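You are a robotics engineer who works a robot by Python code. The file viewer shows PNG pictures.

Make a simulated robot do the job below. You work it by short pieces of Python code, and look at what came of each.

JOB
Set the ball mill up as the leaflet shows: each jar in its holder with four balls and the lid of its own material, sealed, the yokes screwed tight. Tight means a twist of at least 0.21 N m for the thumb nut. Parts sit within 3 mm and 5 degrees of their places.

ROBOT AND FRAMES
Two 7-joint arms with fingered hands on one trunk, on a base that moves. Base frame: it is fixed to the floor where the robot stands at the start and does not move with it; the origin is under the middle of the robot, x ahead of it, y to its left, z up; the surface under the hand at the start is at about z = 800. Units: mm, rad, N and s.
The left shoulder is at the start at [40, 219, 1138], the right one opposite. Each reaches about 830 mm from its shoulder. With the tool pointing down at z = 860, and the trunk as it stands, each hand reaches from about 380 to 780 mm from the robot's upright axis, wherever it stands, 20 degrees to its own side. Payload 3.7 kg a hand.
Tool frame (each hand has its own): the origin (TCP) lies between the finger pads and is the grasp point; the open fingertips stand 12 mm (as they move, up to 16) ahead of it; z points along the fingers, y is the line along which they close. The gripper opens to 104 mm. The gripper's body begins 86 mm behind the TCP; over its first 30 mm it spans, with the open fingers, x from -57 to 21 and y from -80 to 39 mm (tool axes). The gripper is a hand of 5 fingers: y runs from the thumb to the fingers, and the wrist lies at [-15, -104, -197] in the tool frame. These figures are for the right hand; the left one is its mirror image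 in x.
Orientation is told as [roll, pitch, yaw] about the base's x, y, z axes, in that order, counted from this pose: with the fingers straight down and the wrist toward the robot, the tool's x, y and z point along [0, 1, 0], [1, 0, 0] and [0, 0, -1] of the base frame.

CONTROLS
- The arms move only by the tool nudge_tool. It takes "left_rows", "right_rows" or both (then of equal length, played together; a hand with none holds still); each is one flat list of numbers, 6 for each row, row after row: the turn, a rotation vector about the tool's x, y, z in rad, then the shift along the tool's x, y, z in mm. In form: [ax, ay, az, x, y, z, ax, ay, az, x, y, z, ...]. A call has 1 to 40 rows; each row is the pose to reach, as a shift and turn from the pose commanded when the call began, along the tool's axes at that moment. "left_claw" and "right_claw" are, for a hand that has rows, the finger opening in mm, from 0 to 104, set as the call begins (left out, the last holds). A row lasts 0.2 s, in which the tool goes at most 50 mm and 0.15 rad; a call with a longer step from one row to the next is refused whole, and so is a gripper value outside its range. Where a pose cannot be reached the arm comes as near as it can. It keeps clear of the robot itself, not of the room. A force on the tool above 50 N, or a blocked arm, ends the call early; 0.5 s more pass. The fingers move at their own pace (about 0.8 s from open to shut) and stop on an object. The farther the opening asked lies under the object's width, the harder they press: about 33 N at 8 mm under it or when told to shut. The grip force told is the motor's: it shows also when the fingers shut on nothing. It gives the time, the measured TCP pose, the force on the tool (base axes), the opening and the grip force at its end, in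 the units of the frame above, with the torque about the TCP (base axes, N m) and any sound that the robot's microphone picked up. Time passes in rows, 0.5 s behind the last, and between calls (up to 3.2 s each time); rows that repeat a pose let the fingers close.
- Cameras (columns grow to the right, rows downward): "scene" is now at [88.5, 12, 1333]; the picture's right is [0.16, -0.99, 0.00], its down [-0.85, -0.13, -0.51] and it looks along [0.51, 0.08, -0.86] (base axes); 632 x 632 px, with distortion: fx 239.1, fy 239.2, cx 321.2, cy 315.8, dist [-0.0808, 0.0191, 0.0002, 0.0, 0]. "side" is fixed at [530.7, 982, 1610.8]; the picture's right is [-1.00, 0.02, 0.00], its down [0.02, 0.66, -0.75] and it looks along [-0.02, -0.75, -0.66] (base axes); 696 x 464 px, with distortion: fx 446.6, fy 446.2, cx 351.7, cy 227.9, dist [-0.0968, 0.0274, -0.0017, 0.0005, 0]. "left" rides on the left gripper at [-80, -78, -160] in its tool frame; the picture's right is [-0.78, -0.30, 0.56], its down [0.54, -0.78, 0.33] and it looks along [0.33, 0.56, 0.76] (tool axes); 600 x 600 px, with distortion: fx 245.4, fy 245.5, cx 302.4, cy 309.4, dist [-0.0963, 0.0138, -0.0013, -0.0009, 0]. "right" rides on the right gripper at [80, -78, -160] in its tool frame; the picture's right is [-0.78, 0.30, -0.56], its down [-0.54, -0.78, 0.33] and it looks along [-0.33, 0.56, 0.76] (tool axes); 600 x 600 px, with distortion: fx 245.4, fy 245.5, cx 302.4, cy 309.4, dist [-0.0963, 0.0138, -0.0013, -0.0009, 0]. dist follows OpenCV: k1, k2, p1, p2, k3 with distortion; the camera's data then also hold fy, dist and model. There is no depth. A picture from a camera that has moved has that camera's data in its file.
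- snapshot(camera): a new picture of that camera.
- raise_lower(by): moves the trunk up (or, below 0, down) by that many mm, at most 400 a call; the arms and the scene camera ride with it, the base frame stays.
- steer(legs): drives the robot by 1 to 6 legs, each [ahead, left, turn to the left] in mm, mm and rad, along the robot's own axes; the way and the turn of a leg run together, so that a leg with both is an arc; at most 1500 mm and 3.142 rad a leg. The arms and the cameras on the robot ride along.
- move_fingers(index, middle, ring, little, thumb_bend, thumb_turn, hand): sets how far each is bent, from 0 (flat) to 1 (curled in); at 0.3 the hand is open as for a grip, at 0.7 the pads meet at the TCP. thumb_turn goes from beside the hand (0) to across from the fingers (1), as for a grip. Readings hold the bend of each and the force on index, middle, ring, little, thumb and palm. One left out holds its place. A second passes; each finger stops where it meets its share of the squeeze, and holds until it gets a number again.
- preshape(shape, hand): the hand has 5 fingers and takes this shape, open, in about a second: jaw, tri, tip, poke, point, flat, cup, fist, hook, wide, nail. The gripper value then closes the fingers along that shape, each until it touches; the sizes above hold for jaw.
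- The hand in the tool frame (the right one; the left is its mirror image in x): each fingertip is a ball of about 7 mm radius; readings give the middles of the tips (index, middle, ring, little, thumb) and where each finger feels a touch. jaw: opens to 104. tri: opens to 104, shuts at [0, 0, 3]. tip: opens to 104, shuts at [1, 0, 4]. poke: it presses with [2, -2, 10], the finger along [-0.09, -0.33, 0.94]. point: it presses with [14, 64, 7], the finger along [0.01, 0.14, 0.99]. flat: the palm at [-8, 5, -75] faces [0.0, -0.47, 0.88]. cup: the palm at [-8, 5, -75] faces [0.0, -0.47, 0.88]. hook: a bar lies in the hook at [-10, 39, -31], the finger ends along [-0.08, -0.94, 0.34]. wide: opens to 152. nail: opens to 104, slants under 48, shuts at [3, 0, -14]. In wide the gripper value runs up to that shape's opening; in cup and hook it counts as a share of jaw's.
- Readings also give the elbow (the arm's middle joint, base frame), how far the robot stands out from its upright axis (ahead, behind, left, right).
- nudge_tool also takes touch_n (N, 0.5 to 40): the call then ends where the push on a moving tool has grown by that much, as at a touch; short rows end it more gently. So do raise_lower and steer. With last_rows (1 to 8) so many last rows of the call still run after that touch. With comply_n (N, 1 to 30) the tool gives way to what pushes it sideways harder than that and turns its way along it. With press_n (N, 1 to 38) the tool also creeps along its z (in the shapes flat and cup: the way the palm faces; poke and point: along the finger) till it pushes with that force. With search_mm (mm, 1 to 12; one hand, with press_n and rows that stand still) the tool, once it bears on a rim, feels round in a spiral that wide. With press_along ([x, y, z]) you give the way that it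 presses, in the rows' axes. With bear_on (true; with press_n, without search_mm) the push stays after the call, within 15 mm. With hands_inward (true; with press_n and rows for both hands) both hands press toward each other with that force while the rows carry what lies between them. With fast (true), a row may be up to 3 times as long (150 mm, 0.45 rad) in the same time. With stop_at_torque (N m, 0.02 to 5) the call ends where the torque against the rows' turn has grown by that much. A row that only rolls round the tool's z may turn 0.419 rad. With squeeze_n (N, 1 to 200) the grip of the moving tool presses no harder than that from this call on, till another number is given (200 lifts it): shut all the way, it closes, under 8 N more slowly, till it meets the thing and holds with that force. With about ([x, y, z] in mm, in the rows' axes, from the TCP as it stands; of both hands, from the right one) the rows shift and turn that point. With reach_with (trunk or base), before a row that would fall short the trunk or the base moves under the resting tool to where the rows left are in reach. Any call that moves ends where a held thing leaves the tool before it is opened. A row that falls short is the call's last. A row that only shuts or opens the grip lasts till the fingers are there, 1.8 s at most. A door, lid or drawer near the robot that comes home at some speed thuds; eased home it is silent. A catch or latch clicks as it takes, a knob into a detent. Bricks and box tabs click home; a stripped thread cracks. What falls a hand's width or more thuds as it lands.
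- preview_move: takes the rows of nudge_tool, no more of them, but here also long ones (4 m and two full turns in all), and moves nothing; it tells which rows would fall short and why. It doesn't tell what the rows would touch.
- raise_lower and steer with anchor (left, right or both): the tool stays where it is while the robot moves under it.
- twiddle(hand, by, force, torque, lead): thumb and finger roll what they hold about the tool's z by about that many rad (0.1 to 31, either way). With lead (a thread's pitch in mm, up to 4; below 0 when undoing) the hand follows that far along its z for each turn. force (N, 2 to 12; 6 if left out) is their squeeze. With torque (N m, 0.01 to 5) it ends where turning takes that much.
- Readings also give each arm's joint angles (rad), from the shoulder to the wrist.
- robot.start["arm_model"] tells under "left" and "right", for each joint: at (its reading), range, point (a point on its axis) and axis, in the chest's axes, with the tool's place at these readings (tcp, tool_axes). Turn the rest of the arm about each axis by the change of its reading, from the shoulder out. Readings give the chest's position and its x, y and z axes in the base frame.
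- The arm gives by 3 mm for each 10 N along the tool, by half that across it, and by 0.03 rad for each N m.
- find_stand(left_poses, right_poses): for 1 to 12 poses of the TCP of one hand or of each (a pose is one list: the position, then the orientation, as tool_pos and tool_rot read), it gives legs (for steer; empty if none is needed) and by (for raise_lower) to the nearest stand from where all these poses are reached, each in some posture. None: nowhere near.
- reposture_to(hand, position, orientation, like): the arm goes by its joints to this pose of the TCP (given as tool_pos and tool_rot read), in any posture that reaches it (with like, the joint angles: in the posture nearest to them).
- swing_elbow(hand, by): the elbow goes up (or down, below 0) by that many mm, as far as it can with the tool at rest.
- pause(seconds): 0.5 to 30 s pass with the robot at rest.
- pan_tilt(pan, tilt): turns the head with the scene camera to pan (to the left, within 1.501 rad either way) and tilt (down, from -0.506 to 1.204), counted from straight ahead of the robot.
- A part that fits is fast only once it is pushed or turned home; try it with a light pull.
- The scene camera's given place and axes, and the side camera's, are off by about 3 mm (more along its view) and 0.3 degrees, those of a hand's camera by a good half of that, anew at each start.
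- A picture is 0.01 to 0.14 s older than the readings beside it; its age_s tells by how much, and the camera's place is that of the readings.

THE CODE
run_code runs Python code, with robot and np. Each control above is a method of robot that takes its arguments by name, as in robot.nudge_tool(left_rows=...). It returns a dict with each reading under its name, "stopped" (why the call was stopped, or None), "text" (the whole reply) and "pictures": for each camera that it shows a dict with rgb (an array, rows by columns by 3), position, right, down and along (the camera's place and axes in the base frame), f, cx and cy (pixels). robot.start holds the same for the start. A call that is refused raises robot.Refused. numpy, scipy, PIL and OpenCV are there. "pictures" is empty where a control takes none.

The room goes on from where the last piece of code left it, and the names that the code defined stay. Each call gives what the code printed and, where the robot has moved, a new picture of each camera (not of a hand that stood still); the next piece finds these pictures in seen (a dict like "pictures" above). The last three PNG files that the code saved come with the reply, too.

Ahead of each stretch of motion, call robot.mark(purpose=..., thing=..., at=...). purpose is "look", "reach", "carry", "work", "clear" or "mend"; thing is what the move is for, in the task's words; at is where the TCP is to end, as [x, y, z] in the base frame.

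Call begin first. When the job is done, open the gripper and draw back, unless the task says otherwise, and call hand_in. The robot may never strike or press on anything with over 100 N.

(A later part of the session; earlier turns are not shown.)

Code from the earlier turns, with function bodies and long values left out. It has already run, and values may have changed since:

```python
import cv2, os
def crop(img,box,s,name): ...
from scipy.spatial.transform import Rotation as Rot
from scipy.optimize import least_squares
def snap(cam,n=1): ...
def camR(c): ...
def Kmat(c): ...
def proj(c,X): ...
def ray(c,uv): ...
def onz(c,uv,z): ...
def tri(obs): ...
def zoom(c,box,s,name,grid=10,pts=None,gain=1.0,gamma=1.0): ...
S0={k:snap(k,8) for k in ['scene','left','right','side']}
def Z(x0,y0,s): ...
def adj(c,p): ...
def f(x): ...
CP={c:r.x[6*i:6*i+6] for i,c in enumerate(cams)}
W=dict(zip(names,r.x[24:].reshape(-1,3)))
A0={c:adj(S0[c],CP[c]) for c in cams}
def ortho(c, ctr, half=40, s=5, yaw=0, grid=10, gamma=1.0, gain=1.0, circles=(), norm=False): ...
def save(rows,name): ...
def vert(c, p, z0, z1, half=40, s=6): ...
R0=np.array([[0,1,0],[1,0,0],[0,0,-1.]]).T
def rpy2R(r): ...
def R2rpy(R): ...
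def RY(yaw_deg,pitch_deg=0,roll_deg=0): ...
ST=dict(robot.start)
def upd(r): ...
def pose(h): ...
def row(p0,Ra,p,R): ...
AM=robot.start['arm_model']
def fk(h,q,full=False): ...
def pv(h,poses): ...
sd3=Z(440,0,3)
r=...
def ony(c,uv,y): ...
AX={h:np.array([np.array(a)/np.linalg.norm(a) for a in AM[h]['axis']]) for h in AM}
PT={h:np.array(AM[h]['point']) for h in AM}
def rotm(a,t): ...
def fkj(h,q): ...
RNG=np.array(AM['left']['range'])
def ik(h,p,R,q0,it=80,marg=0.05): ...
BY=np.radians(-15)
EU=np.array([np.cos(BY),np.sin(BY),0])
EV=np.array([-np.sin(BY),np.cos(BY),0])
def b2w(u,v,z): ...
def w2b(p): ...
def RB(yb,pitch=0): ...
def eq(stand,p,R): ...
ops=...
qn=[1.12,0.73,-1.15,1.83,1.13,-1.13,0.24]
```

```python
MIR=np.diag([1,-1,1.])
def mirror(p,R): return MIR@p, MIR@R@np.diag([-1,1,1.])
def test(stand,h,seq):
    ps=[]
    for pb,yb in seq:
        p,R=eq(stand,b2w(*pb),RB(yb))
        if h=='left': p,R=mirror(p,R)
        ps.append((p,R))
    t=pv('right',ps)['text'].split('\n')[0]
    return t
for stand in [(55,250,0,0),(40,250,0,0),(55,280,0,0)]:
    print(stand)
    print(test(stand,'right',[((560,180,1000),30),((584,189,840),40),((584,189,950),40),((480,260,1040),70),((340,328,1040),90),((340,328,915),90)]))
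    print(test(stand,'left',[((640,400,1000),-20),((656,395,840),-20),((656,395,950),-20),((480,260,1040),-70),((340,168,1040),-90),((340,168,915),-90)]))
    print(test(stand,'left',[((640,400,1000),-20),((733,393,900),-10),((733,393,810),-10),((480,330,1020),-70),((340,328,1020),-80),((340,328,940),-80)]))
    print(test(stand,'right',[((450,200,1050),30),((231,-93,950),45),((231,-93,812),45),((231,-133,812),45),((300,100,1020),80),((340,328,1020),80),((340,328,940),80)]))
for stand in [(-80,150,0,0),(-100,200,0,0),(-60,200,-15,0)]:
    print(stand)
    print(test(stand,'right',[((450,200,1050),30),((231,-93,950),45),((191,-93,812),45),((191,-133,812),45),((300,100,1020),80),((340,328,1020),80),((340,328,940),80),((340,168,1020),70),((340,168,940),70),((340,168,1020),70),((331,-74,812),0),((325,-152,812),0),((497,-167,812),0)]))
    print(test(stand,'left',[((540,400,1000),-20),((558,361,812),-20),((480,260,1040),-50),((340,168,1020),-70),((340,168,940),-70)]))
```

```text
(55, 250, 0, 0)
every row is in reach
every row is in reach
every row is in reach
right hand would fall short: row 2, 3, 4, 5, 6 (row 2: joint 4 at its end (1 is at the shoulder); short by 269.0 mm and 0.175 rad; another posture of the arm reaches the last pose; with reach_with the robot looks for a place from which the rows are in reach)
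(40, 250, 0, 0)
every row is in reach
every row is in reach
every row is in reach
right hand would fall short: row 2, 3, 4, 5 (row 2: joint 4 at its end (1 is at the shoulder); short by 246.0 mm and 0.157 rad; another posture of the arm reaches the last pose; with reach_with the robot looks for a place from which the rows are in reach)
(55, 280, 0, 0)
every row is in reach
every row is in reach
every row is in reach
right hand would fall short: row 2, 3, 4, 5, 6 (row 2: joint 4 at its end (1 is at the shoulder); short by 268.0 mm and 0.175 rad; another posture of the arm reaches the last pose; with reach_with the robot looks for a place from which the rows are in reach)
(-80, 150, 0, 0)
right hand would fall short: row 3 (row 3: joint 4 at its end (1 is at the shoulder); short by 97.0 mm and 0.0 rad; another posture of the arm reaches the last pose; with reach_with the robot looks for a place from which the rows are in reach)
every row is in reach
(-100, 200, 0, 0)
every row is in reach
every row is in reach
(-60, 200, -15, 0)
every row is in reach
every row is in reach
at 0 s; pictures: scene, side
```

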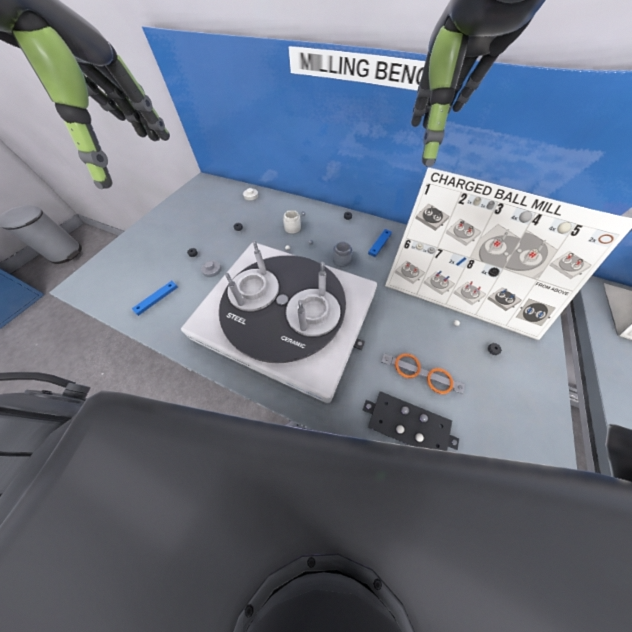

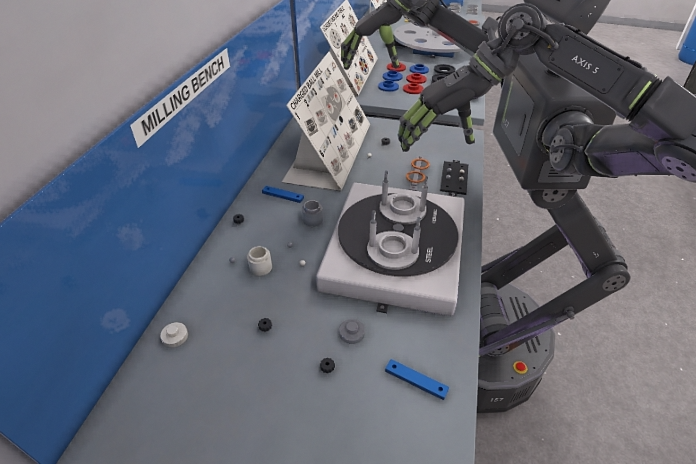

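```python
def show(r,hs=('left','right')):
    print('t',r.get('time_s'),'stopped',r.get('stopped'))
    t=r['text'].split('\n')
    for l in t:
        if not any(l.startswith(k) for k in ('left_','right_','time_s','trunk travel','stands out','chest axes','head pan','robot x','chest pos')): print('  >',l)
    for h in hs:
        if h+'_tool_pos' in r:
            print(h,'pos',r[h+'_tool_pos'],'b',w2b(np.array(r[h+'_tool_pos'])).round(1),'rpy',np.degrees(r[h+'_tool_rot']).round(1),'F',r[h+'_wrist_force'],'T',r[h+'_torque'],'w',r[h+'_width'],'g',r[h+'_gripper_force'])
            print('   ff',r[h+'_finger forces'],'tips',r[h+'_fingertips'],'q',r[h+'_joint angles'],'elb',r[h+'_elbow'])
            for k in r:
                if k.startswith(h+'_') and k[len(h)+1:] not in ('tool_pos','tool_rot','wrist_force','torque','width','gripper_force','finger forces','fingertips','joint angles','elbow','bend','shape'): print('   ',k,r[k])
    print('base',r.get('robot x, y, heading'),'chest',r.get('chest position'))
def legto(u0,v0,hd):
    x,y,a=ST['robot x, y, heading']; c=ST['chest position']
    T=b2w(u0,v0,0)[:2]-np.array([x,y]); th=BY+np.radians(hd)-a
    d=np.array([[np.cos(a),np.sin(a)],[-np.sin(a),np.cos(a)]])@T
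    if abs(th)>1e-3:
        M=np.array([[np.sin(th),-(1-np.cos(th))],[1-np.cos(th),np.sin(th)]])/th
        d=np.linalg.solve(M,d)
    return [float(d[0]),float(d[1]),float(th)]
ST['robot x, y, heading']=[0,0,0]
leg=legto(45,250,0);print(leg)
robot.mark(purpose='reach',thing='steel jar',at=[613,32,840])
r=upd(robot.steer(legs=[leg]));show(r)
```

```text
[77.46760844804079, 242.6799858475586, -0.2617993877991494]
t 2.4 stopped None
left pos [531.6, 417.0, 1203.1] b [ 405.6  540.4 1203.1] rpy [ -0.2   0.1 -15.1] F [0.7, 0.8, -1.2] T [0.02, 0.05, 0.01] w 103.7 g 0.0
   ff [0.1, 0.1, 0.0, 0.0, 0.0, 0.1] tips [[-5.2, 57.4, 3.7], [11.2, 58.9, 4.0], [27.3, 59.9, -0.2], [42.5, 57.1, -18.7], [0.6, -59.0, 1.8]] q [0.096, 2.124, 0.6, 2.058, 1.979, -1.339, 0.747] elb [273.3, 689.1, 1316.0]
right pos [533.0, 52.4, 1203.8] b [ 501.3  188.6 1203.8] rpy [ -0.2   0.1 -15.2] F [-0.1, -0.1, 0.8] T [0.0, -0.02, -0.03] w 103.5 g 0.1
   ff [0.0, 0.0, 0.1, 0.0, 0.0, 0.1] tips [[6.4, 57.7, 2.8], [-11.4, 58.3, 3.8], [-28.2, 58.4, -0.5], [-43.4, 57.2, -18.6], [-0.2, -58.2, 1.7]] q [2.002, 0.44, -1.21, 1.71, 1.41, -1.861, 1.213] elb [313.0, -172.5, 1267.6]
base [112.6, 232.7, -0.265] chest [109.9, 234.2, 1137.3]
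at 2 s; pictures: scene, right, left, side
```

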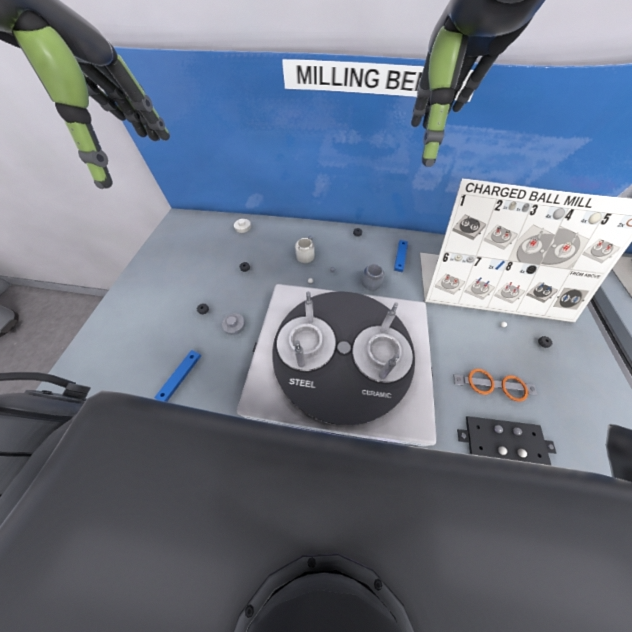

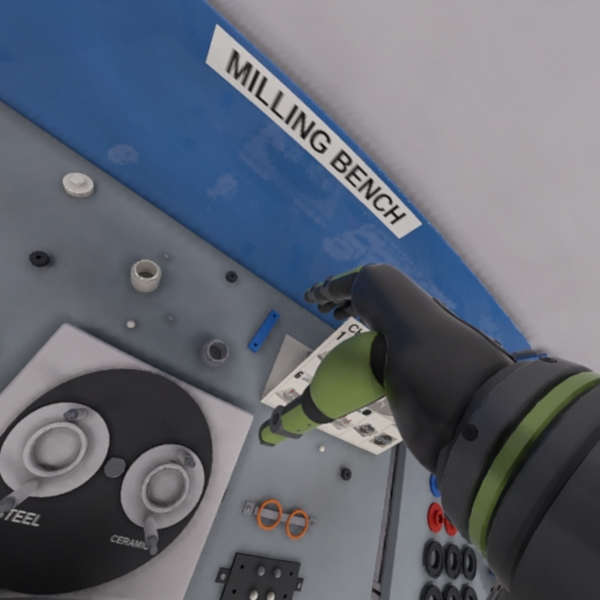

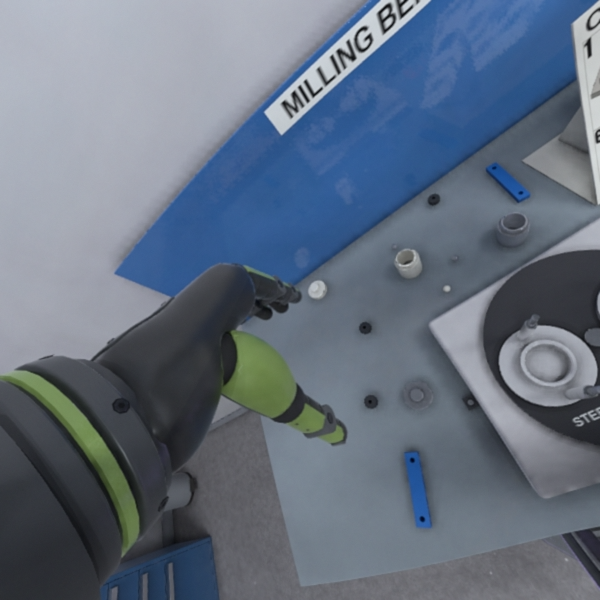

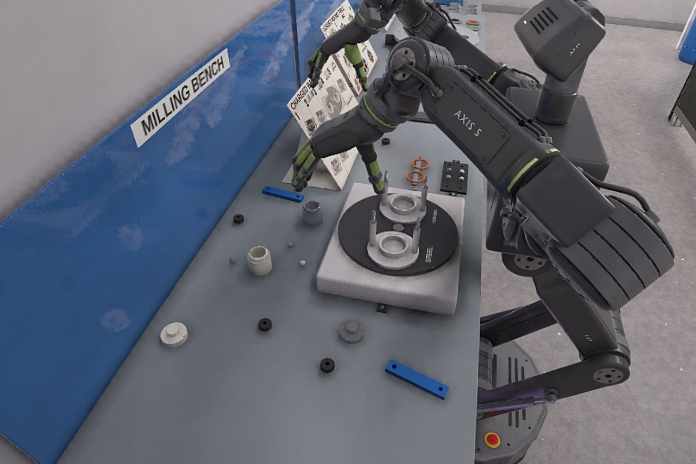

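```python
from scipy.spatial.transform import Slerp
def path(p0,Ra,wps,vmax=42,wmax=0.13,blend=50,amin=0.3):
    P=[np.array(p0,float)]+[np.array(p,float) for p,R in wps];Rs=[Ra]+[R for p,R in wps]
    n=len(P)-1
    sl=Slerp(np.arange(n+1),Rot.from_matrix(np.array(Rs)))
    def lin(t): i=min(int(t),n-1); return P[i]+(P[i+1]-P[i])*(t-i)
    L=[max(np.linalg.norm(P[i+1]-P[i]),1e-6) for i in range(n)]
    ts=np.linspace(0,n,200*n+1);X=np.array([lin(t) for t in ts])
    for i in range(1,n):
        b=blend[i-1] if hasattr(blend,'__len__') else blend
        a=min(b/L[i-1],0.5);c=min(b/L[i],0.5)
        if b<=0: continue
        m=(ts>i-a)&(ts<i+c);u=((ts[m]-(i-a))/(a+c))[:,None]
        X[m]=(1-u)**2*lin(i-a)+2*u*(1-u)*P[i]+u**2*lin(i+c)
    RR=sl(ts)
    d=np.maximum(np.linalg.norm(np.diff(X,axis=0),axis=1)/vmax,(RR[:-1].inv()*RR[1:]).magnitude()/wmax)
    s=np.r_[0,np.cumsum(d+1e-9)];S=s[-1]
    N=max(1,int(np.ceil(S)))
    while True:
        w=np.minimum(1,np.minimum(np.arange(N)*0.35+0.4,(np.arange(N)[::-1])*0.3+amin))
        if w.sum()>=S or N>=40: break
        N+=1
    sk=np.cumsum(w)/w.sum()*S
    tk=np.clip(np.interp(sk,s,ts),0,n)
    return [(np.array([np.interp(t,ts,X[:,j]) for j in range(3)]),sl(t).as_matrix()) for t in tk]
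CMD={}
def cmd(h):
    return CMD[h] if h in CMD else pose(h)
def rows_of(h,ps):
    p0,Ra=cmd(h);return [float(v) for p,R in ps for v in row(p0,Ra,p,R)]
def go(h,wps,claw=None,hold=0,check=True,vmax=42,wmax=0.13,blend=50,quiet=False,**kw):
    p0,Ra=cmd(h)
    ps=path(p0,Ra,wps,vmax,wmax,blend);ps+= [ps[-1]]*hold
    rows=rows_of(h,ps)
    if check:
        t=robot.preview_move(**{h+'_rows':rows})['text']
        if not t.startswith('every row'): print('PREVIEW',t); raise RuntimeError('short')
    a={h+'_rows':rows}
    if claw is not None: a[h+'_claw']=float(claw)
    r=upd(robot.nudge_tool(**a,**kw))
    if r['stopped'] is None and not any(k in kw for k in('press_n','comply_n')): CMD[h]=ps[-1]
    else: CMD.pop(h,None)
    if not quiet: show(r,(h,))
    return r
def cam(k,n=3): return adj(snap(k,n),CP[k])
def overlay(c,box,s,name,keys=None):
    pts=proj(c,[W[k] for k in (keys or W)])
    return zoom(c,box,s,name,20,pts=[p for p in pts if abs(p).max()<2000])
A1={k:cam(k,5) for k in ['scene','left','right']}
save([[ortho(A1[c],W[k],40,4,norm=True) for c in A1] for k in ['jarS','holS','holC']],'a.png')
robot.mark(purpose='reach',thing='steel jar',at=[613,32,838])
r=upd(robot.preshape(shape='tri',hand='right'));show(r,('right',))
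r=go('right',[(np.r_[W['jarS'][:2],905],RB(45))],claw=84)
```

```text
t 3.3 stopped None
right pos [532.5, 50.2, 1203.3] b [ 501.4  186.3 1203.3] rpy [ -0.1   0.1 -15.2] F [0.0, 0.4, 0.6] T [0.0, -0.01, -0.03] w 102.1 g 0.0
   ff [0.0, 0.1, 0.0, 0.0, 0.0, 0.0] tips [[8.8, 58.0, 2.3], [-9.0, 58.3, 3.5], [-25.2, -6.8, -53.2], [-38.0, -9.5, -56.6], [-0.2, -58.2, 1.7]] q [2.002, 0.44, -1.21, 1.712, 1.41, -1.861, 1.213] elb [313.0, -172.5, 1267.6]
base [112.6, 232.7, -0.265] chest [109.5, 232.9, 1136.5]
t 6.5 stopped None
  > right joints allow a turn about the tool's z of: [2.967, -1.92]
right pos [610.7, 31.3, 903.4] b [581.8 188.3 903.4] rpy [-0.3  0.  29.9] F [0.2, -1.1, 0.1] T [-0.02, -0.02, 0.01] w 83.8 g 0.1
   ff [0.0, 0.0, 0.0, 0.1, 0.1, 0.0] tips [[8.8, 48.9, 3.6], [-7.8, 49.8, 4.4], [-24.7, -6.9, -55.3], [-36.3, -8.1, -61.3], [0.5, -50.6, 3.3]] q [1.388, 0.625, -1.428, 1.676, 1.243, -0.997, 0.298] elb [300.6, -222.0, 1094.2]
base [112.6, 232.7, -0.265] chest [110.4, 232.4, 1135.9]
at 6 s; pictures: scene, right, side, a.png
```

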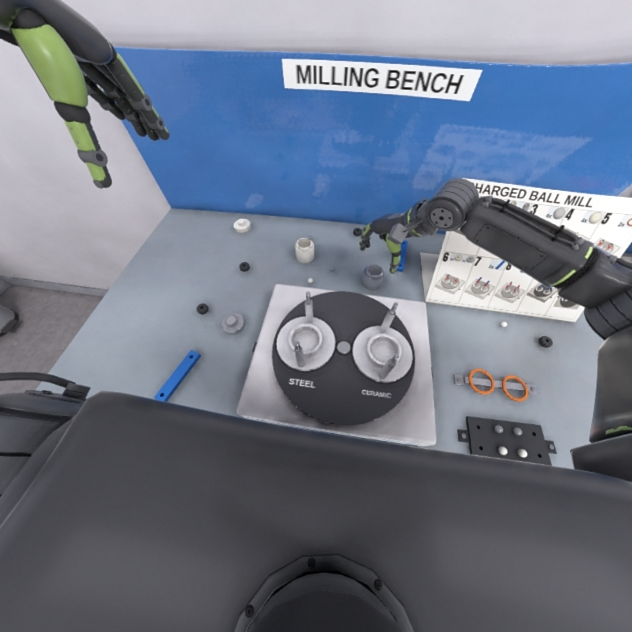

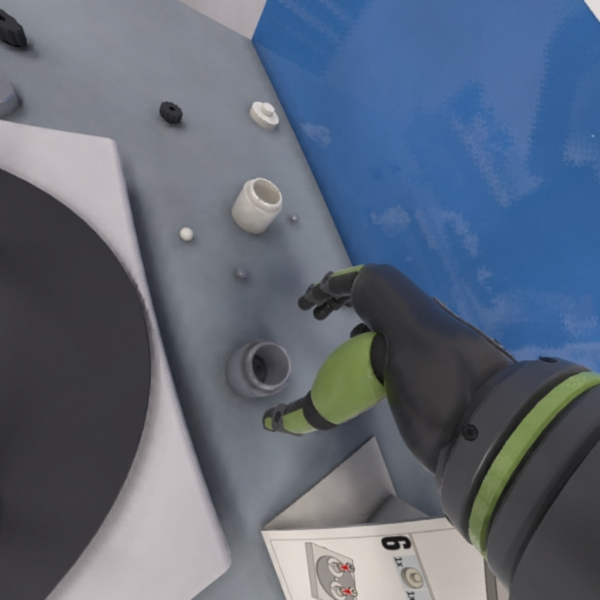

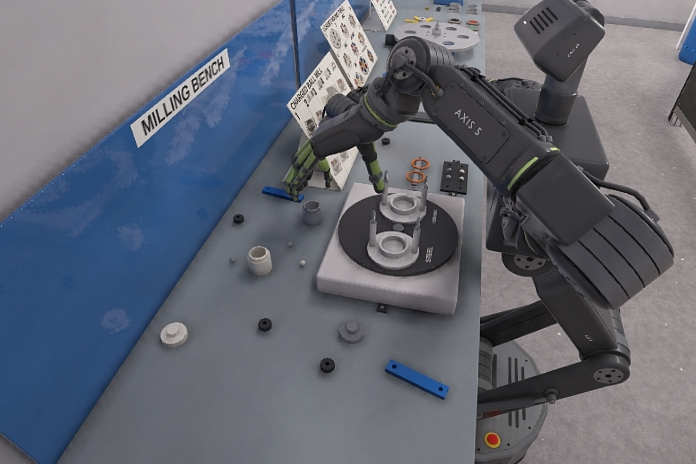

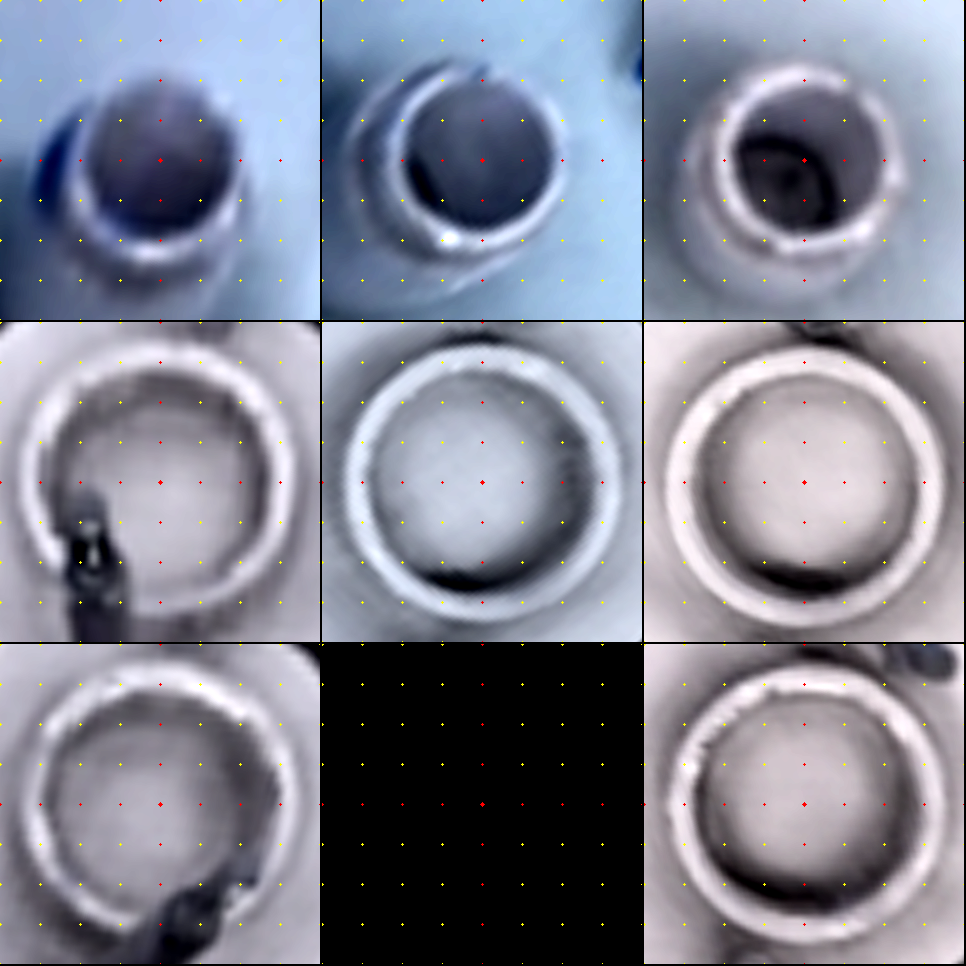

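```python
def camintool(c,p,R): return R.T@(c['position']-p), camR(c)@R
for h in('left','right'):
    print(h,*[np.round(x,3) for x in camintool(S0[h],np.array(robot.start[h+'_tool_pos']),rpy2R(robot.start[h+'_tool_rot']))])
    c=snap(h);print(*[np.round(x,3) for x in camintool(c,*pose(h))])
rr=robot.snapshot(camera='right');print({k:v for k,v in rr.items() if k!='pictures'})
c=cam('right',5)
save([ortho(c,W['jarS'],40,6,norm=True,circles=(18,22)),ortho(c,W['jarC'],40,6,norm=True,circles=(18,22)),vert(c,W['jarC'],780,880,40,5)],'a.png')
overlay(c,(150,90,400,440),4,'b.png')
print(CMD['right'][0])
```

```text
left [ -79.585  -76.179 -161.12 ] [[-0.776 -0.297  0.556]
 [ 0.535 -0.777  0.331]
 [ 0.334  0.555  0.762]]
[ -78.209  -77.682 -162.389] [[-0.776 -0.296  0.557]
 [ 0.535 -0.776  0.333]
 [ 0.334  0.557  0.761]]
right [  79.477  -77.08  -159.623] [[-0.776  0.295 -0.557]
 [-0.534 -0.777  0.332]
 [-0.335  0.556  0.761]]
[  81.187  -79.161 -160.708] [[-0.776  0.296 -0.556]
 [-0.534 -0.778  0.332]
 [-0.334  0.555  0.762]]
{'stopped': None, 'text': 'taken', 'taken': ''}
[612.75704137  31.93684666 905.        ]
at 6 s; pictures: a.png, b.png
```

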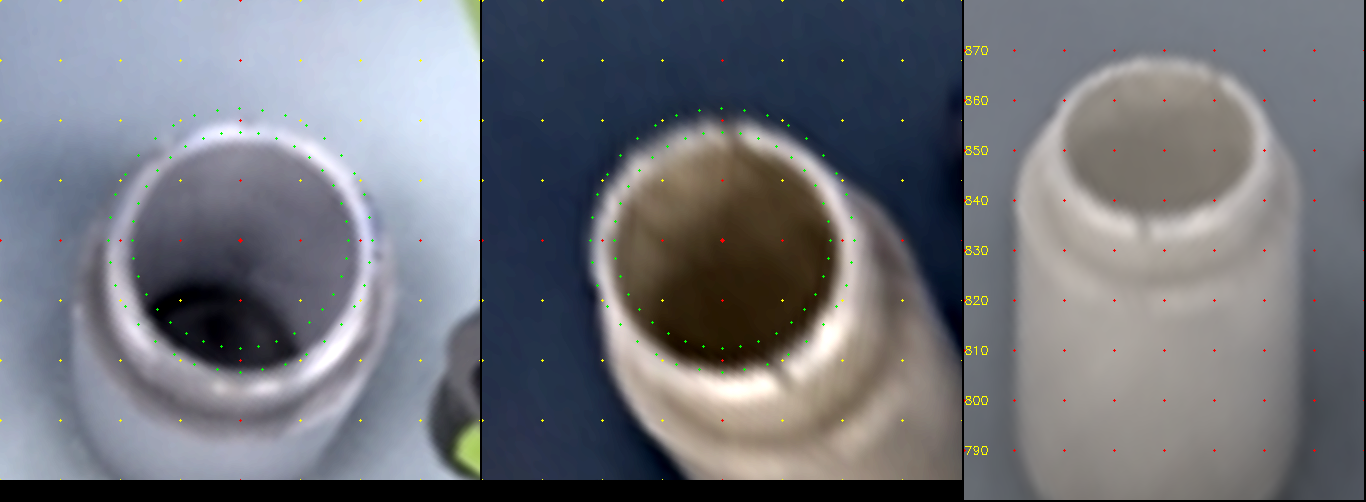

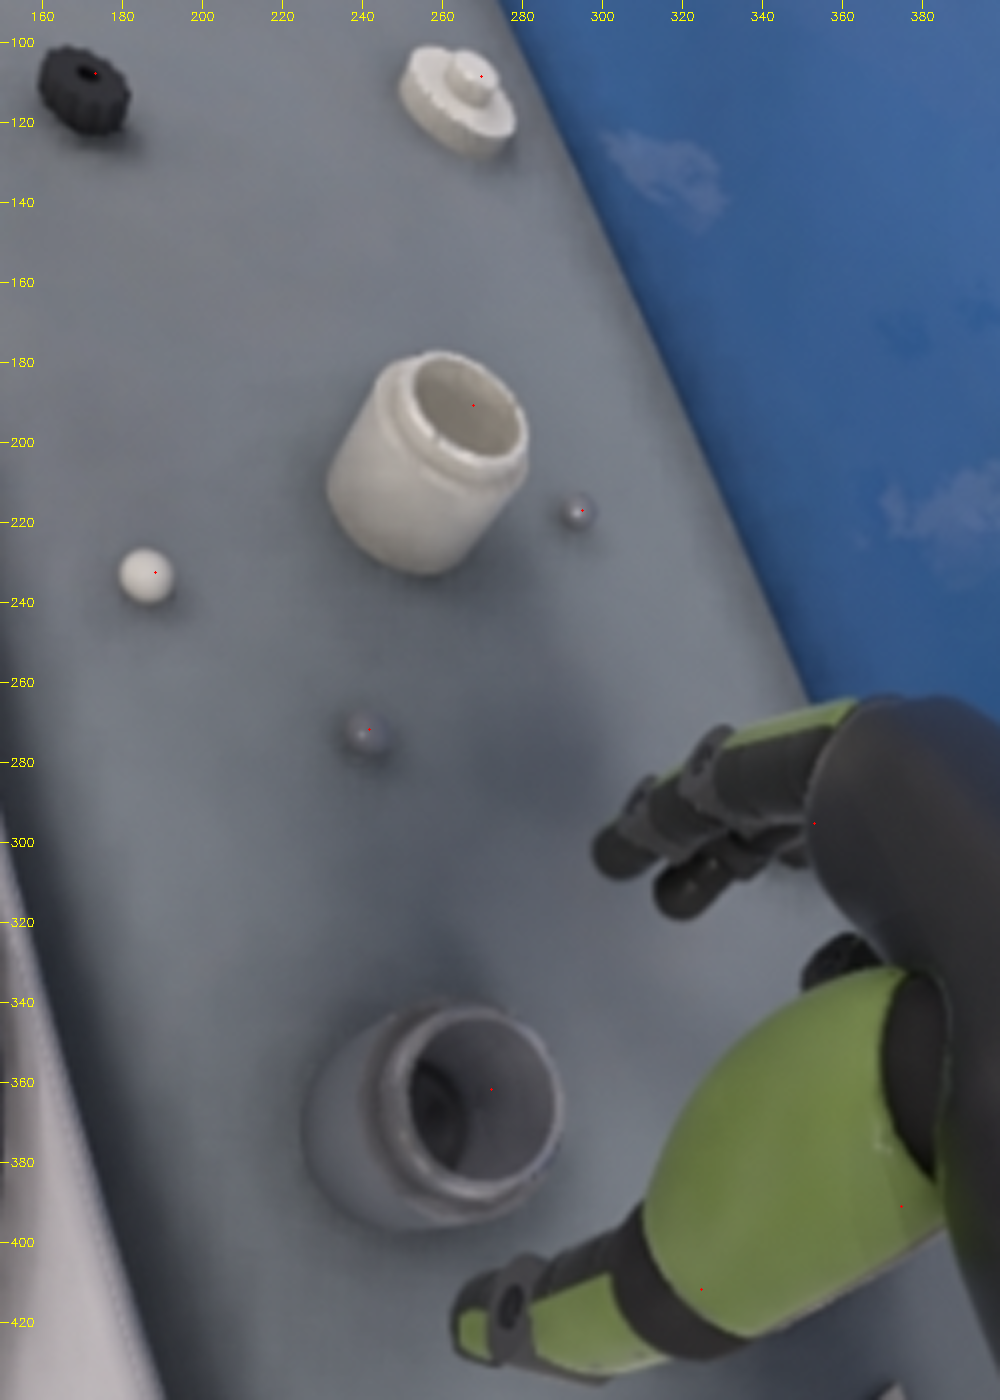

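```python
def orth(R):
    u,s,vt=np.linalg.svd(R);return u@vt
MR={'right':orth(np.array([[-0.776,0.2957,-0.5565],[-0.5345,-0.7772,0.332],[-0.334,0.5555,0.7615]])),
    'left':orth(np.array([[-0.776,-0.2957,0.5565],[0.5345,-0.7772,0.332],[0.334,0.5555,0.7615]]))}
MP={'right':np.array([80,-78,-160.]),'left':np.array([-80,-78,-160.])}
MC={'right':np.zeros(6),'left':np.zeros(6)}
def withpose(c,h,p,R):
    c=dict(c);c['position']=p+R@MP[h];c['right'],c['down'],c['along']=MR[h]@R.T
    return adj(c,MC[h])
def sph(c,X,r,n=24):
    d=np.array(X)-c['position'];d/=np.linalg.norm(d);a=np.cross(d,[0.3,0.2,1]);a/=np.linalg.norm(a);b=np.cross(d,a)
    t=np.linspace(0,2*np.pi,n,endpoint=False)[:,None]
    return proj(c,X+r*(np.cos(t)*a+np.sin(t)*b))
ims=[]
for h,c in (('right',snap('right',5)),('left',snap('left',5))):
    ct=withpose(c,h,np.zeros(3),np.eye(3));tips=np.array(ST[h+'_fingertips'])
    for i in (0,4):
        uv=proj(ct,tips[i])[0]
        pts=np.vstack([sph(ct,t,7) for t in tips[[0,1,4]]])
        ims.append(zoom(ct,(uv[0]-22,uv[1]-22,uv[0]+22,uv[1]+22),12,None,10,pts=pts,gamma=0.7))
save([ims[:2],ims[2:]],'a.png')
```

```text
at 6 s; pictures: a.png
```

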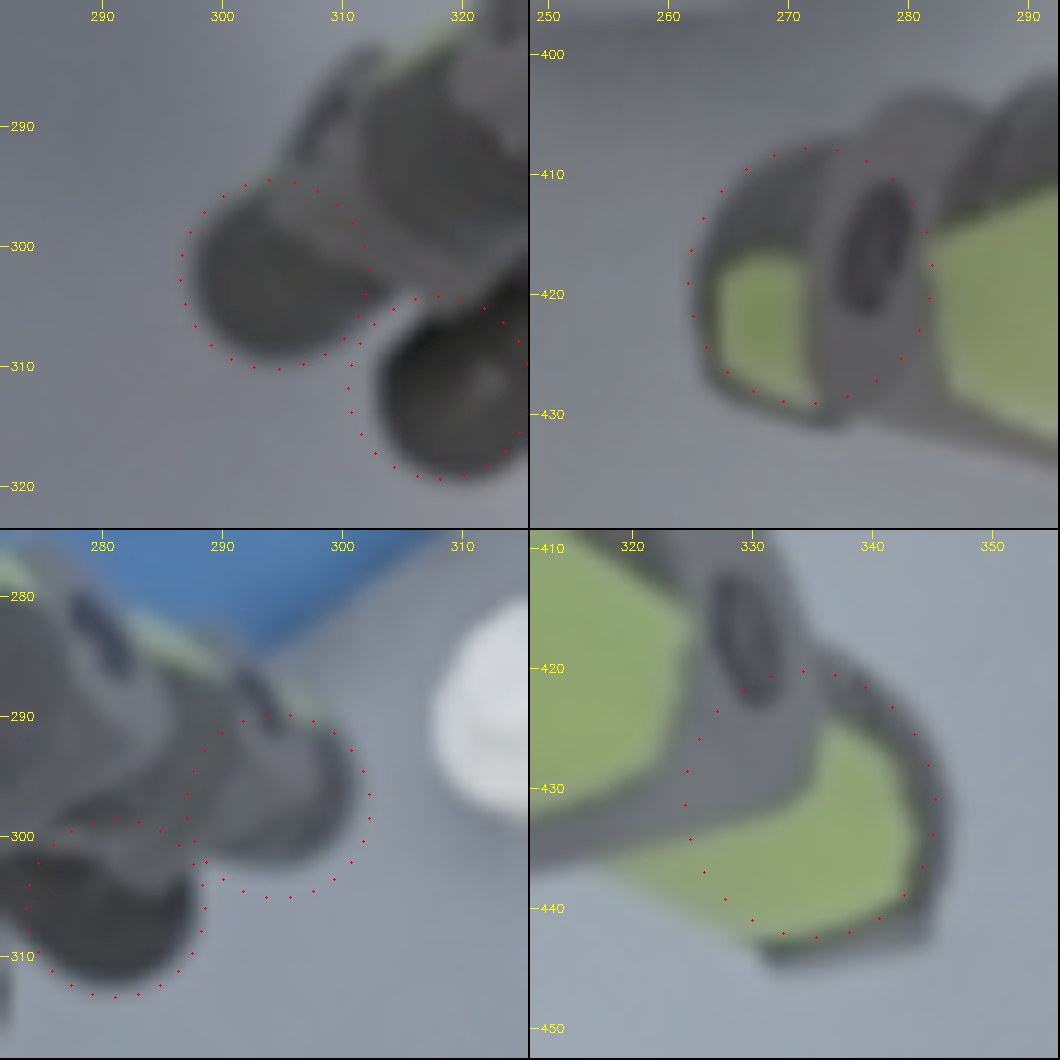

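```python
def sync(h,g=0.5):
    c=snap(h);p,R=pose(h)
    Rc=(MR[h].T@camR(c)).T
    Rm=Rot.from_matrix([R,Rc]).mean().as_matrix()
    pm=(p+c['position']-Rm@MP[h])/2
    if h not in CMD: CMD[h]=(pm,Rm);return
    p0,Ra=CMD[h]
    dr=Rot.from_matrix(Rm@Ra.T).as_rotvec()
    print('sync',(pm-p0).round(1),np.degrees(dr).round(2))
    CMD[h]=(p0+g*(pm-p0),Rot.from_rotvec(g*dr).as_matrix()@Ra)
def hc(h,n=4): return withpose(snap(h,n),h,*cmd(h))
def circ(X,r,n=72,R=None):
    t=np.linspace(0,2*np.pi,n,endpoint=False);c=np.c_[np.cos(t),np.sin(t),0*t]
    if R is not None: c=c@R.T
    return np.array(X)+r*c
def samp(c,uv,img=None):
    g=img if img is not None else c.get('rgbf',c['rgb']).astype(np.float32)
    return cv2.remap(g,uv[:,0].astype(np.float32).reshape(-1,1),uv[:,1].astype(np.float32).reshape(-1,1),cv2.INTER_LINEAR).reshape(len(uv),-1)
def fitcirc(c,X,r,sign,span=3,ang=None,img=None,freer=True,it=3):
    # horizontal circle at X[2]; sign +1: brighter outside
    X=np.array(X,float)
    t=np.radians(np.arange(0,360,4))
    if ang is not None: t=t[[any((a-a0)%360<=(a1-a0)%360 for a0,a1 in ang) for a in np.arange(0,360,4)]]
    for k in range(it):
        rs=np.arange(-span,span+.01,0.1)+r
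        P=X+rs[None,:,None]*np.c_[np.cos(t),np.sin(t),0*t][:,None,:]
        v=samp(c,proj(c,P.reshape(-1,3)),img).mean(1).reshape(len(t),-1)
        from scipy.ndimage import gaussian_filter1d
        g=gaussian_filter1d(v,4,axis=1,order=1,mode='nearest');g=np.abs(g) if sign==0 else g*sign
        j=g.argmax(1);w=g.max(1);ok=(j>1)&(j<len(rs)-2)&(w>0.25*np.median(w))
        pts=P[np.arange(len(t)),j][ok,:2]
        s=least_squares(lambda x:np.linalg.norm(pts-x[:2],axis=1)-(x[2] if freer else r),np.r_[X[:2],r],loss='cauchy',f_scale=0.3)
        X[:2]=s.x[:2]
        if freer: r=s.x[2]
        span=max(1.5,span*0.7)
    return X,r,np.median(np.abs(s.fun)),ok.sum()
sync('right',0.8)
c=hc('right')
X,rr,e,n=fitcirc(c,[611,31.5,854],19,+1);print(X,rr,e,n,cmd('right')[0])
tgt=np.r_[X[:2],838]
r=go('right',[(tgt,RB(45))],vmax=25)
r=go('right',[(tgt,RB(45))],claw=30,hold=3,squeeze_n=25)
```

```text
sync [-2.9 -0.4 -1.3] [-0.26 -0.12 -0.1 ]
[612.38456457  30.60289765 854.        ] 19.2765468734674 0.09994421020375555 90 [610.44182148  31.59374027 903.98378625]
t 7.9 stopped None
  > right joints allow a turn about the tool's z of: [2.967, -1.745]
right pos [613.6, 30.4, 840.7] b [584.8 188.2 840.7] rpy [ 0.1  0.2 30.3] F [0.6, -0.8, 0.5] T [-0.03, 0.01, -0.01] w 83.8 g 0.0
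   ff [0.1, 0.1, 0.0, 0.0, 0.0, 0.0] tips [[8.8, 48.9, 3.6], [-7.8, 49.8, 4.4], [-24.7, -6.9, -55.3], [-36.3, -8.1, -61.3], [0.5, -50.6, 3.3]] q [1.269, 0.606, -1.459, 1.613, 1.161, -0.89, 0.269] elb [295.1, -217.2, 1058.0]
base [112.6, 232.7, -0.265] chest [110.5, 232.4, 1135.9]
t 9.7 stopped None
  > right joints allow a turn about the tool's z of: [2.967, -1.745]
right pos [613.1, 30.1, 840.5] b [584.4 187.8 840.5] rpy [ 0.1  0.2 30.3] F [-0.8, -0.2, 0.5] T [0.0, 0.05, -0.04] w 42.6 g 25.2
   ff [11.7, 12.7, 0.1, 0.0, 25.2, 0.0] tips [[9.0, 30.4, 3.9], [-8.6, 31.0, 3.7], [-25.0, -7.4, -63.6], [-35.5, -7.3, -67.9], [-0.2, -32.0, 2.8]] q [1.269, 0.606, -1.459, 1.613, 1.162, -0.89, 0.269] elb [295.1, -217.2, 1058.0]
    right_mean force [0.0, -0.2, 0.12]
    right_touch [[8.4, 27.5, 4.1], [-7.0, 27.3, 3.9], None, None, [0.2, -26.8, 2.7]]
base [112.5, 232.7, -0.265] chest [110.3, 232.3, 1135.9]
at 10 s; pictures: scene, right, side
```

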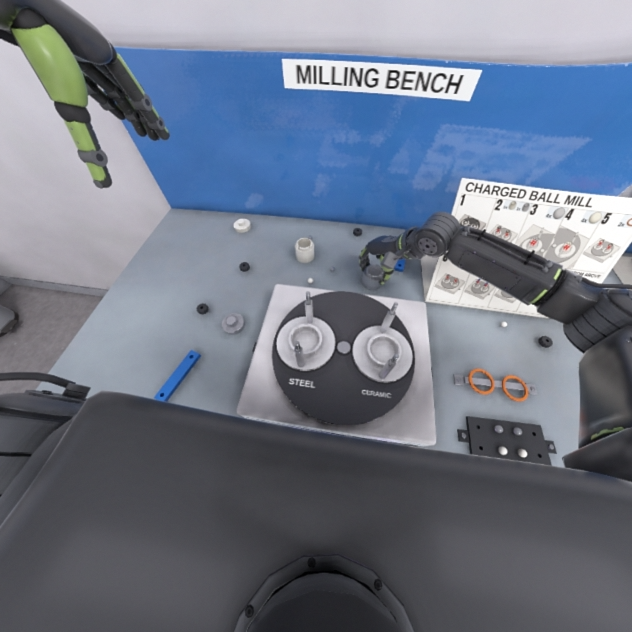

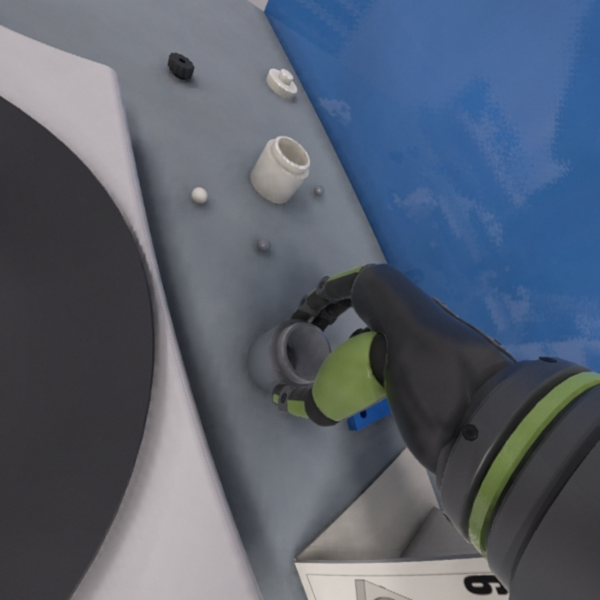

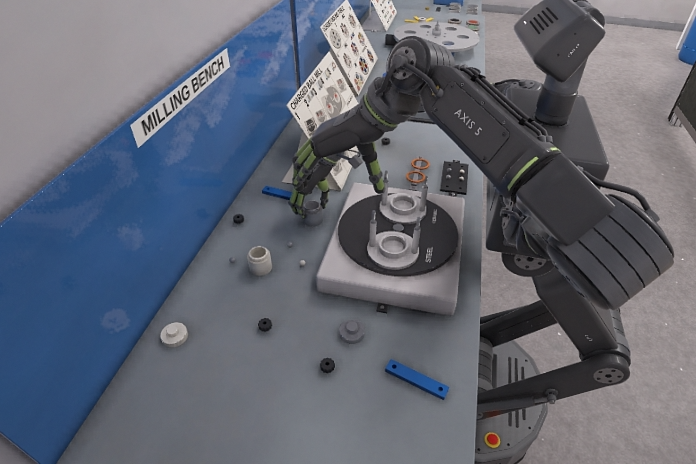

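```python
sync('right',0.7)
zg=cmd('right')[0][2];print('grip z',zg)
hS=W['holS'].copy();hC=W['holC'].copy()
robot.mark(purpose='carry',thing='steel jar',at=[float(hS[0]),float(hS[1]),917])
p=cmd('right')[0]
r=go('right',[(np.r_[p[:2],960],RB(55)),(b2w(490,250,1045),RB(90)),(np.r_[hS[:2],1050],RB(122)),(np.r_[hS[:2],945],RB(122))],blend=[60,60,28],vmax=38)
```

```text
sync [-0.   0.   1.3] [-0.01  0.21  0.24]
grip z 838.8824788653236
t 13.9 stopped None
  > right joints allow a turn about the tool's z of: [3.142, -2.618]
right pos [414.5, 228.8, 946.5] b [341.2 328.3 946.5] rpy [-1.000e-01  2.000e-01  1.068e+02] F [0.6, 0.3, -4.8] T [-0.01, 0.0, -0.04] w 42.1 g 25.1
   ff [12.1, 12.9, 0.1, 0.1, 24.3, 0.0] tips [[9.0, 30.4, 3.9], [-8.6, 31.0, 3.7], [-25.0, -3.4, -65.7], [-37.5, -6.0, -70.9], [-0.2, -32.0, 2.8]] q [1.381, 0.298, -1.349, 1.911, 1.787, -1.23, -0.572] elb [361.0, -139.9, 1083.3]
    right_touch [[8.3, 27.1, 3.9], [-7.6, 26.3, 3.9], None, None, [-0.1, -27.0, 3.1]]
base [112.6, 232.7, -0.265] chest [111.0, 234.3, 1138.8]
at 14 s; pictures: scene, right, side
```

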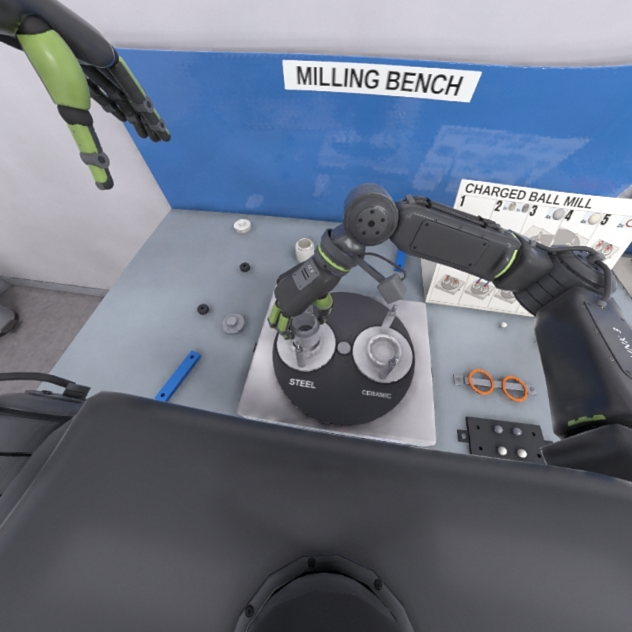

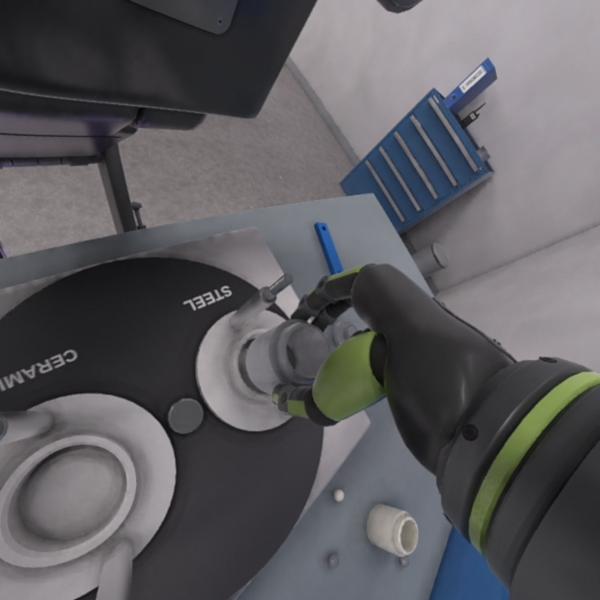

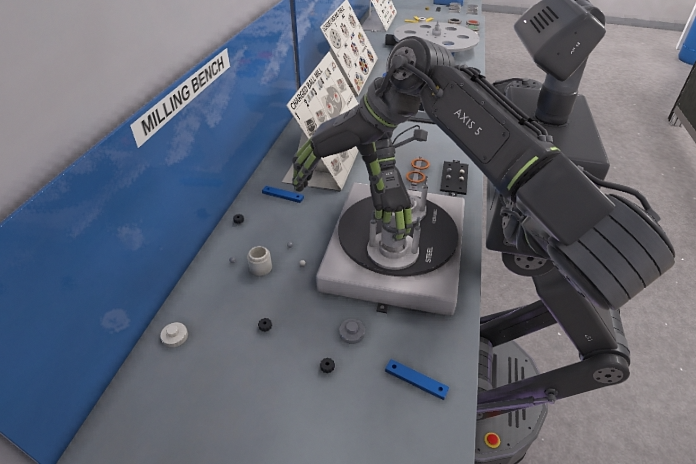

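```python
sync('right',0.7)
c=hc('right',6);p,R=cmd('right');print(p)
zb=p[2]-(zg-801)
Xh=fitcirc(c,np.r_[hS[:2],891],28.5,+1,span=2.5,ang=[(180,290)]);print('holS inner',Xh)
print('holC inner',fitcirc(c,np.r_[hC[:2],891],28.5,+1,span=3.5))
print('holC outer',fitcirc(c,np.r_[hC[:2],891],34.5,-1,span=3))
print('hub',fitcirc(c,W['hub'],14,-1,span=3))
pts=np.vstack([proj(c,circ(np.r_[hS[:2],891],28.5)),proj(c,circ(np.r_[hS[:2],891],34.5)),proj(c,circ(np.r_[p[:2],zb],27.5,36)),proj(c,circ(np.r_[p[:2],zb+53],19.3,36))])
save([zoom(c,(215,270,345,420),6,None,20),zoom(c,(215,270,345,420),6,None,20,pts=pts)],'a.png')
save([ortho(c,np.r_[hS[:2],891],45,7,circles=(28.5,34.5)),ortho(c,np.r_[hC[:2],891],45,7,circles=(28.5,34.5))],'b.png')
```

```text
sync [ 0.8 -1.1  1.3] [-0.05 -0.12 -0.25]
[413.8453748  228.42918628 945.92320612]
holS inner (array([412.02595288, 229.80229367, 891.        ]), np.float64(28.531765535559984), np.float64(0.2618501427992008), np.int64(28))
holC inner (array([372.09956136,  74.5105    , 891.        ]), np.float64(28.54380778372157), np.float64(0.08264032486050255), np.int64(90))
holC outer (array([372.2101742 ,  74.14137498, 891.        ]), np.float64(34.53602225382817), np.float64(0.09640717455129533), np.int64(79))
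hub (array([391.99791114, 152.31966379, 875.11739422]), np.float64(13.967329833737896), np.float64(0.10334714355450991), np.int64(90))
at 14 s; pictures: a.png, b.png
```

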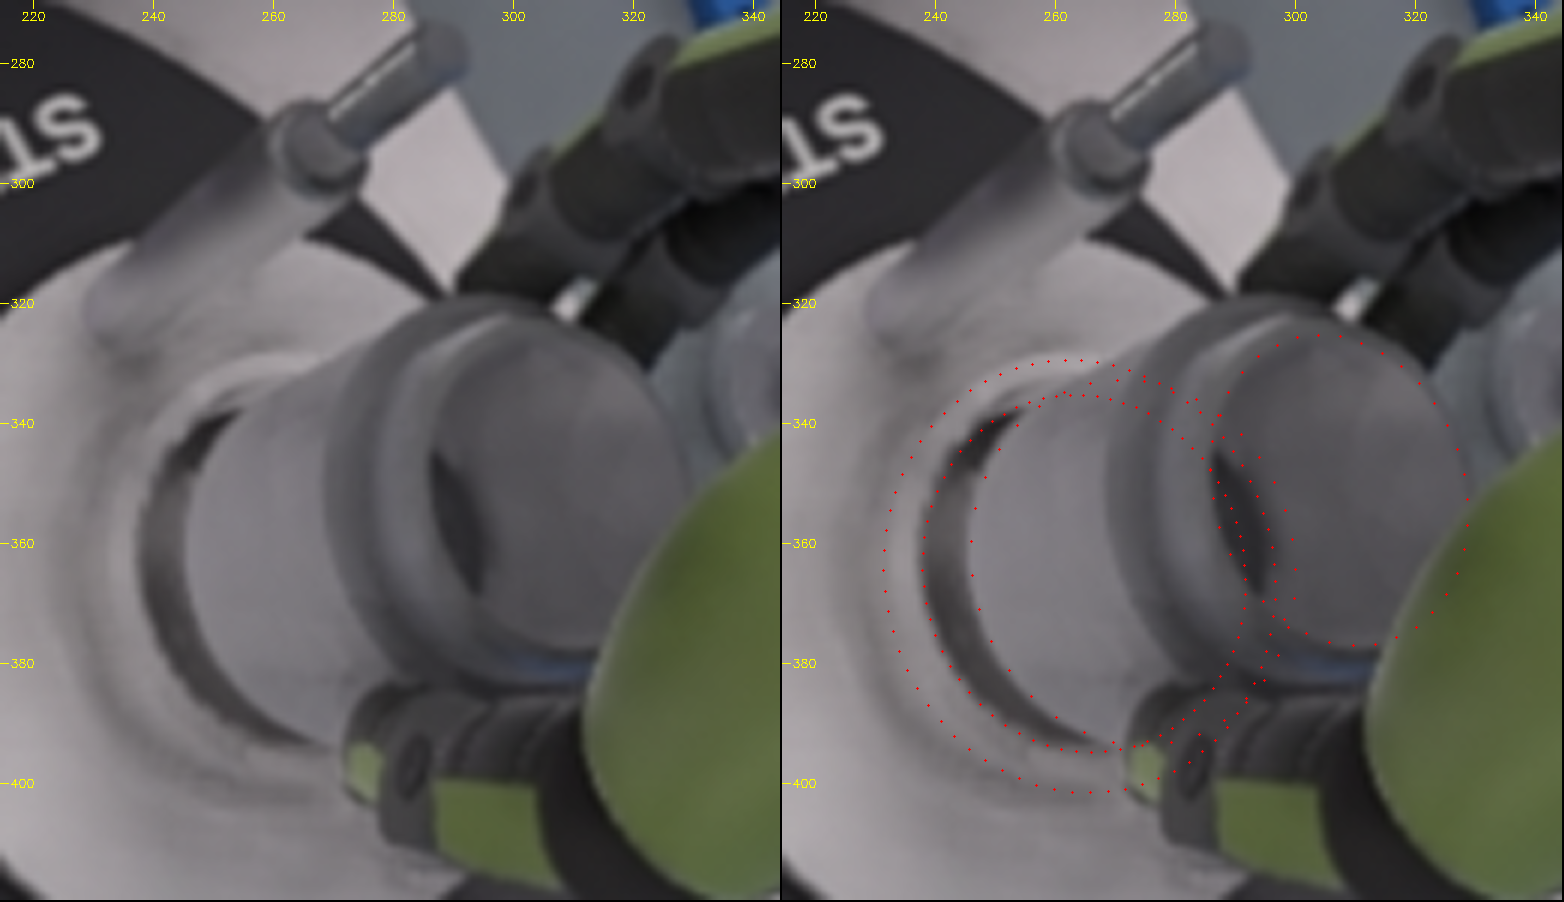

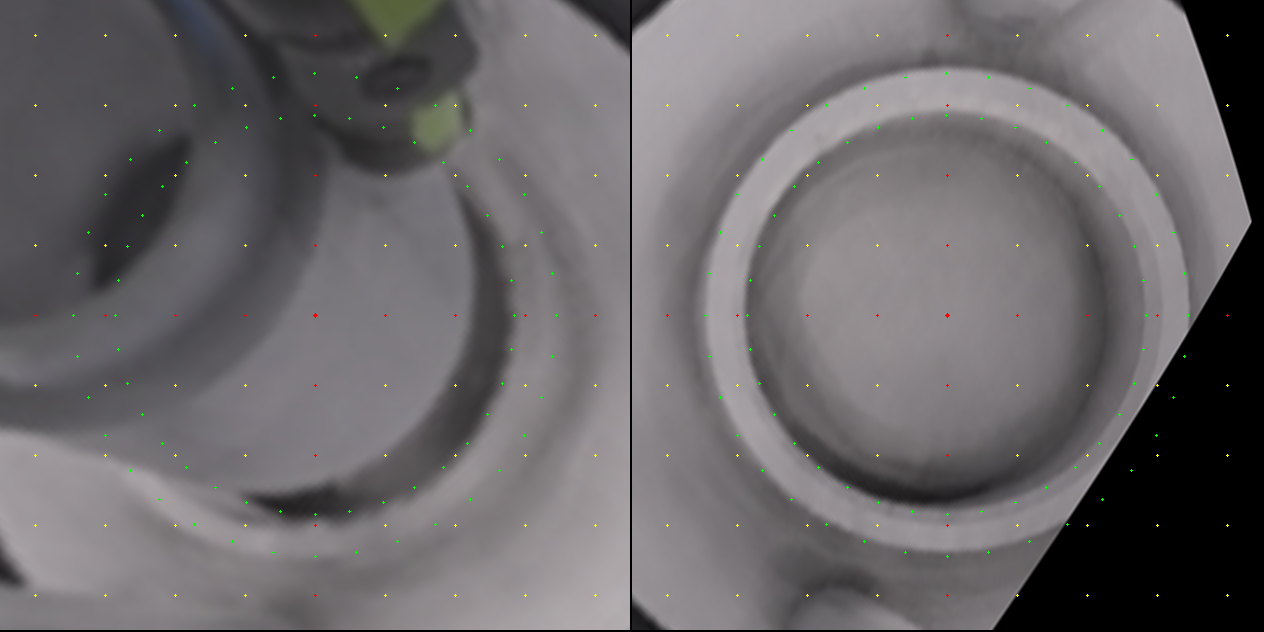

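```python
b=fitcirc(c,np.r_[p[:2],zb],27.5,-1,span=2.5,ang=[(170,300)],freer=False);print('bottom',b)
print('bottom free',fitcirc(c,np.r_[p[:2],zb],27.5,-1,span=2.5,ang=[(170,300)]))
t=fitcirc(c,np.r_[p[:2],zb+53],19.3,0,span=2,ang=[(150,320)],freer=False);print('top',t)
print('touch ctr',p+R@np.array([0.2,0.2,0]))
print('plateS',fitcirc(c,np.r_[412,230,878],64,-1,span=4,ang=[(170,310)]))
print('plateC',fitcirc(c,np.r_[372,74,878],64,-1,span=4,ang=[(30,160)]))
```

```text
bottom (array([413.21614557, 227.97478684, 908.04072726]), 27.5, np.float64(0.1183697032990132), np.int64(32))
bottom free (array([413.46246075, 228.48871398, 908.04072726]), np.float64(27.98657938628988), np.float64(0.0991622507049641), np.int64(32))
top (array([414.0416641 , 228.13859646, 961.04072726]), 19.3, np.float64(0.08204944069692743), np.int64(43))
touch ctr [413.59604814 228.56273782 945.92275519]
plateS (array([411.87467855, 229.39307811, 878.        ]), np.float64(61.083513489408624), np.float64(0.14211257252379283), np.int64(35))
plateC (array([371.95627984,  74.86328528, 878.        ]), np.float64(61.14725914250509), np.float64(0.05258080134876053), np.int64(33))
at 14 s; pictures: none, as the robot has not moved
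```

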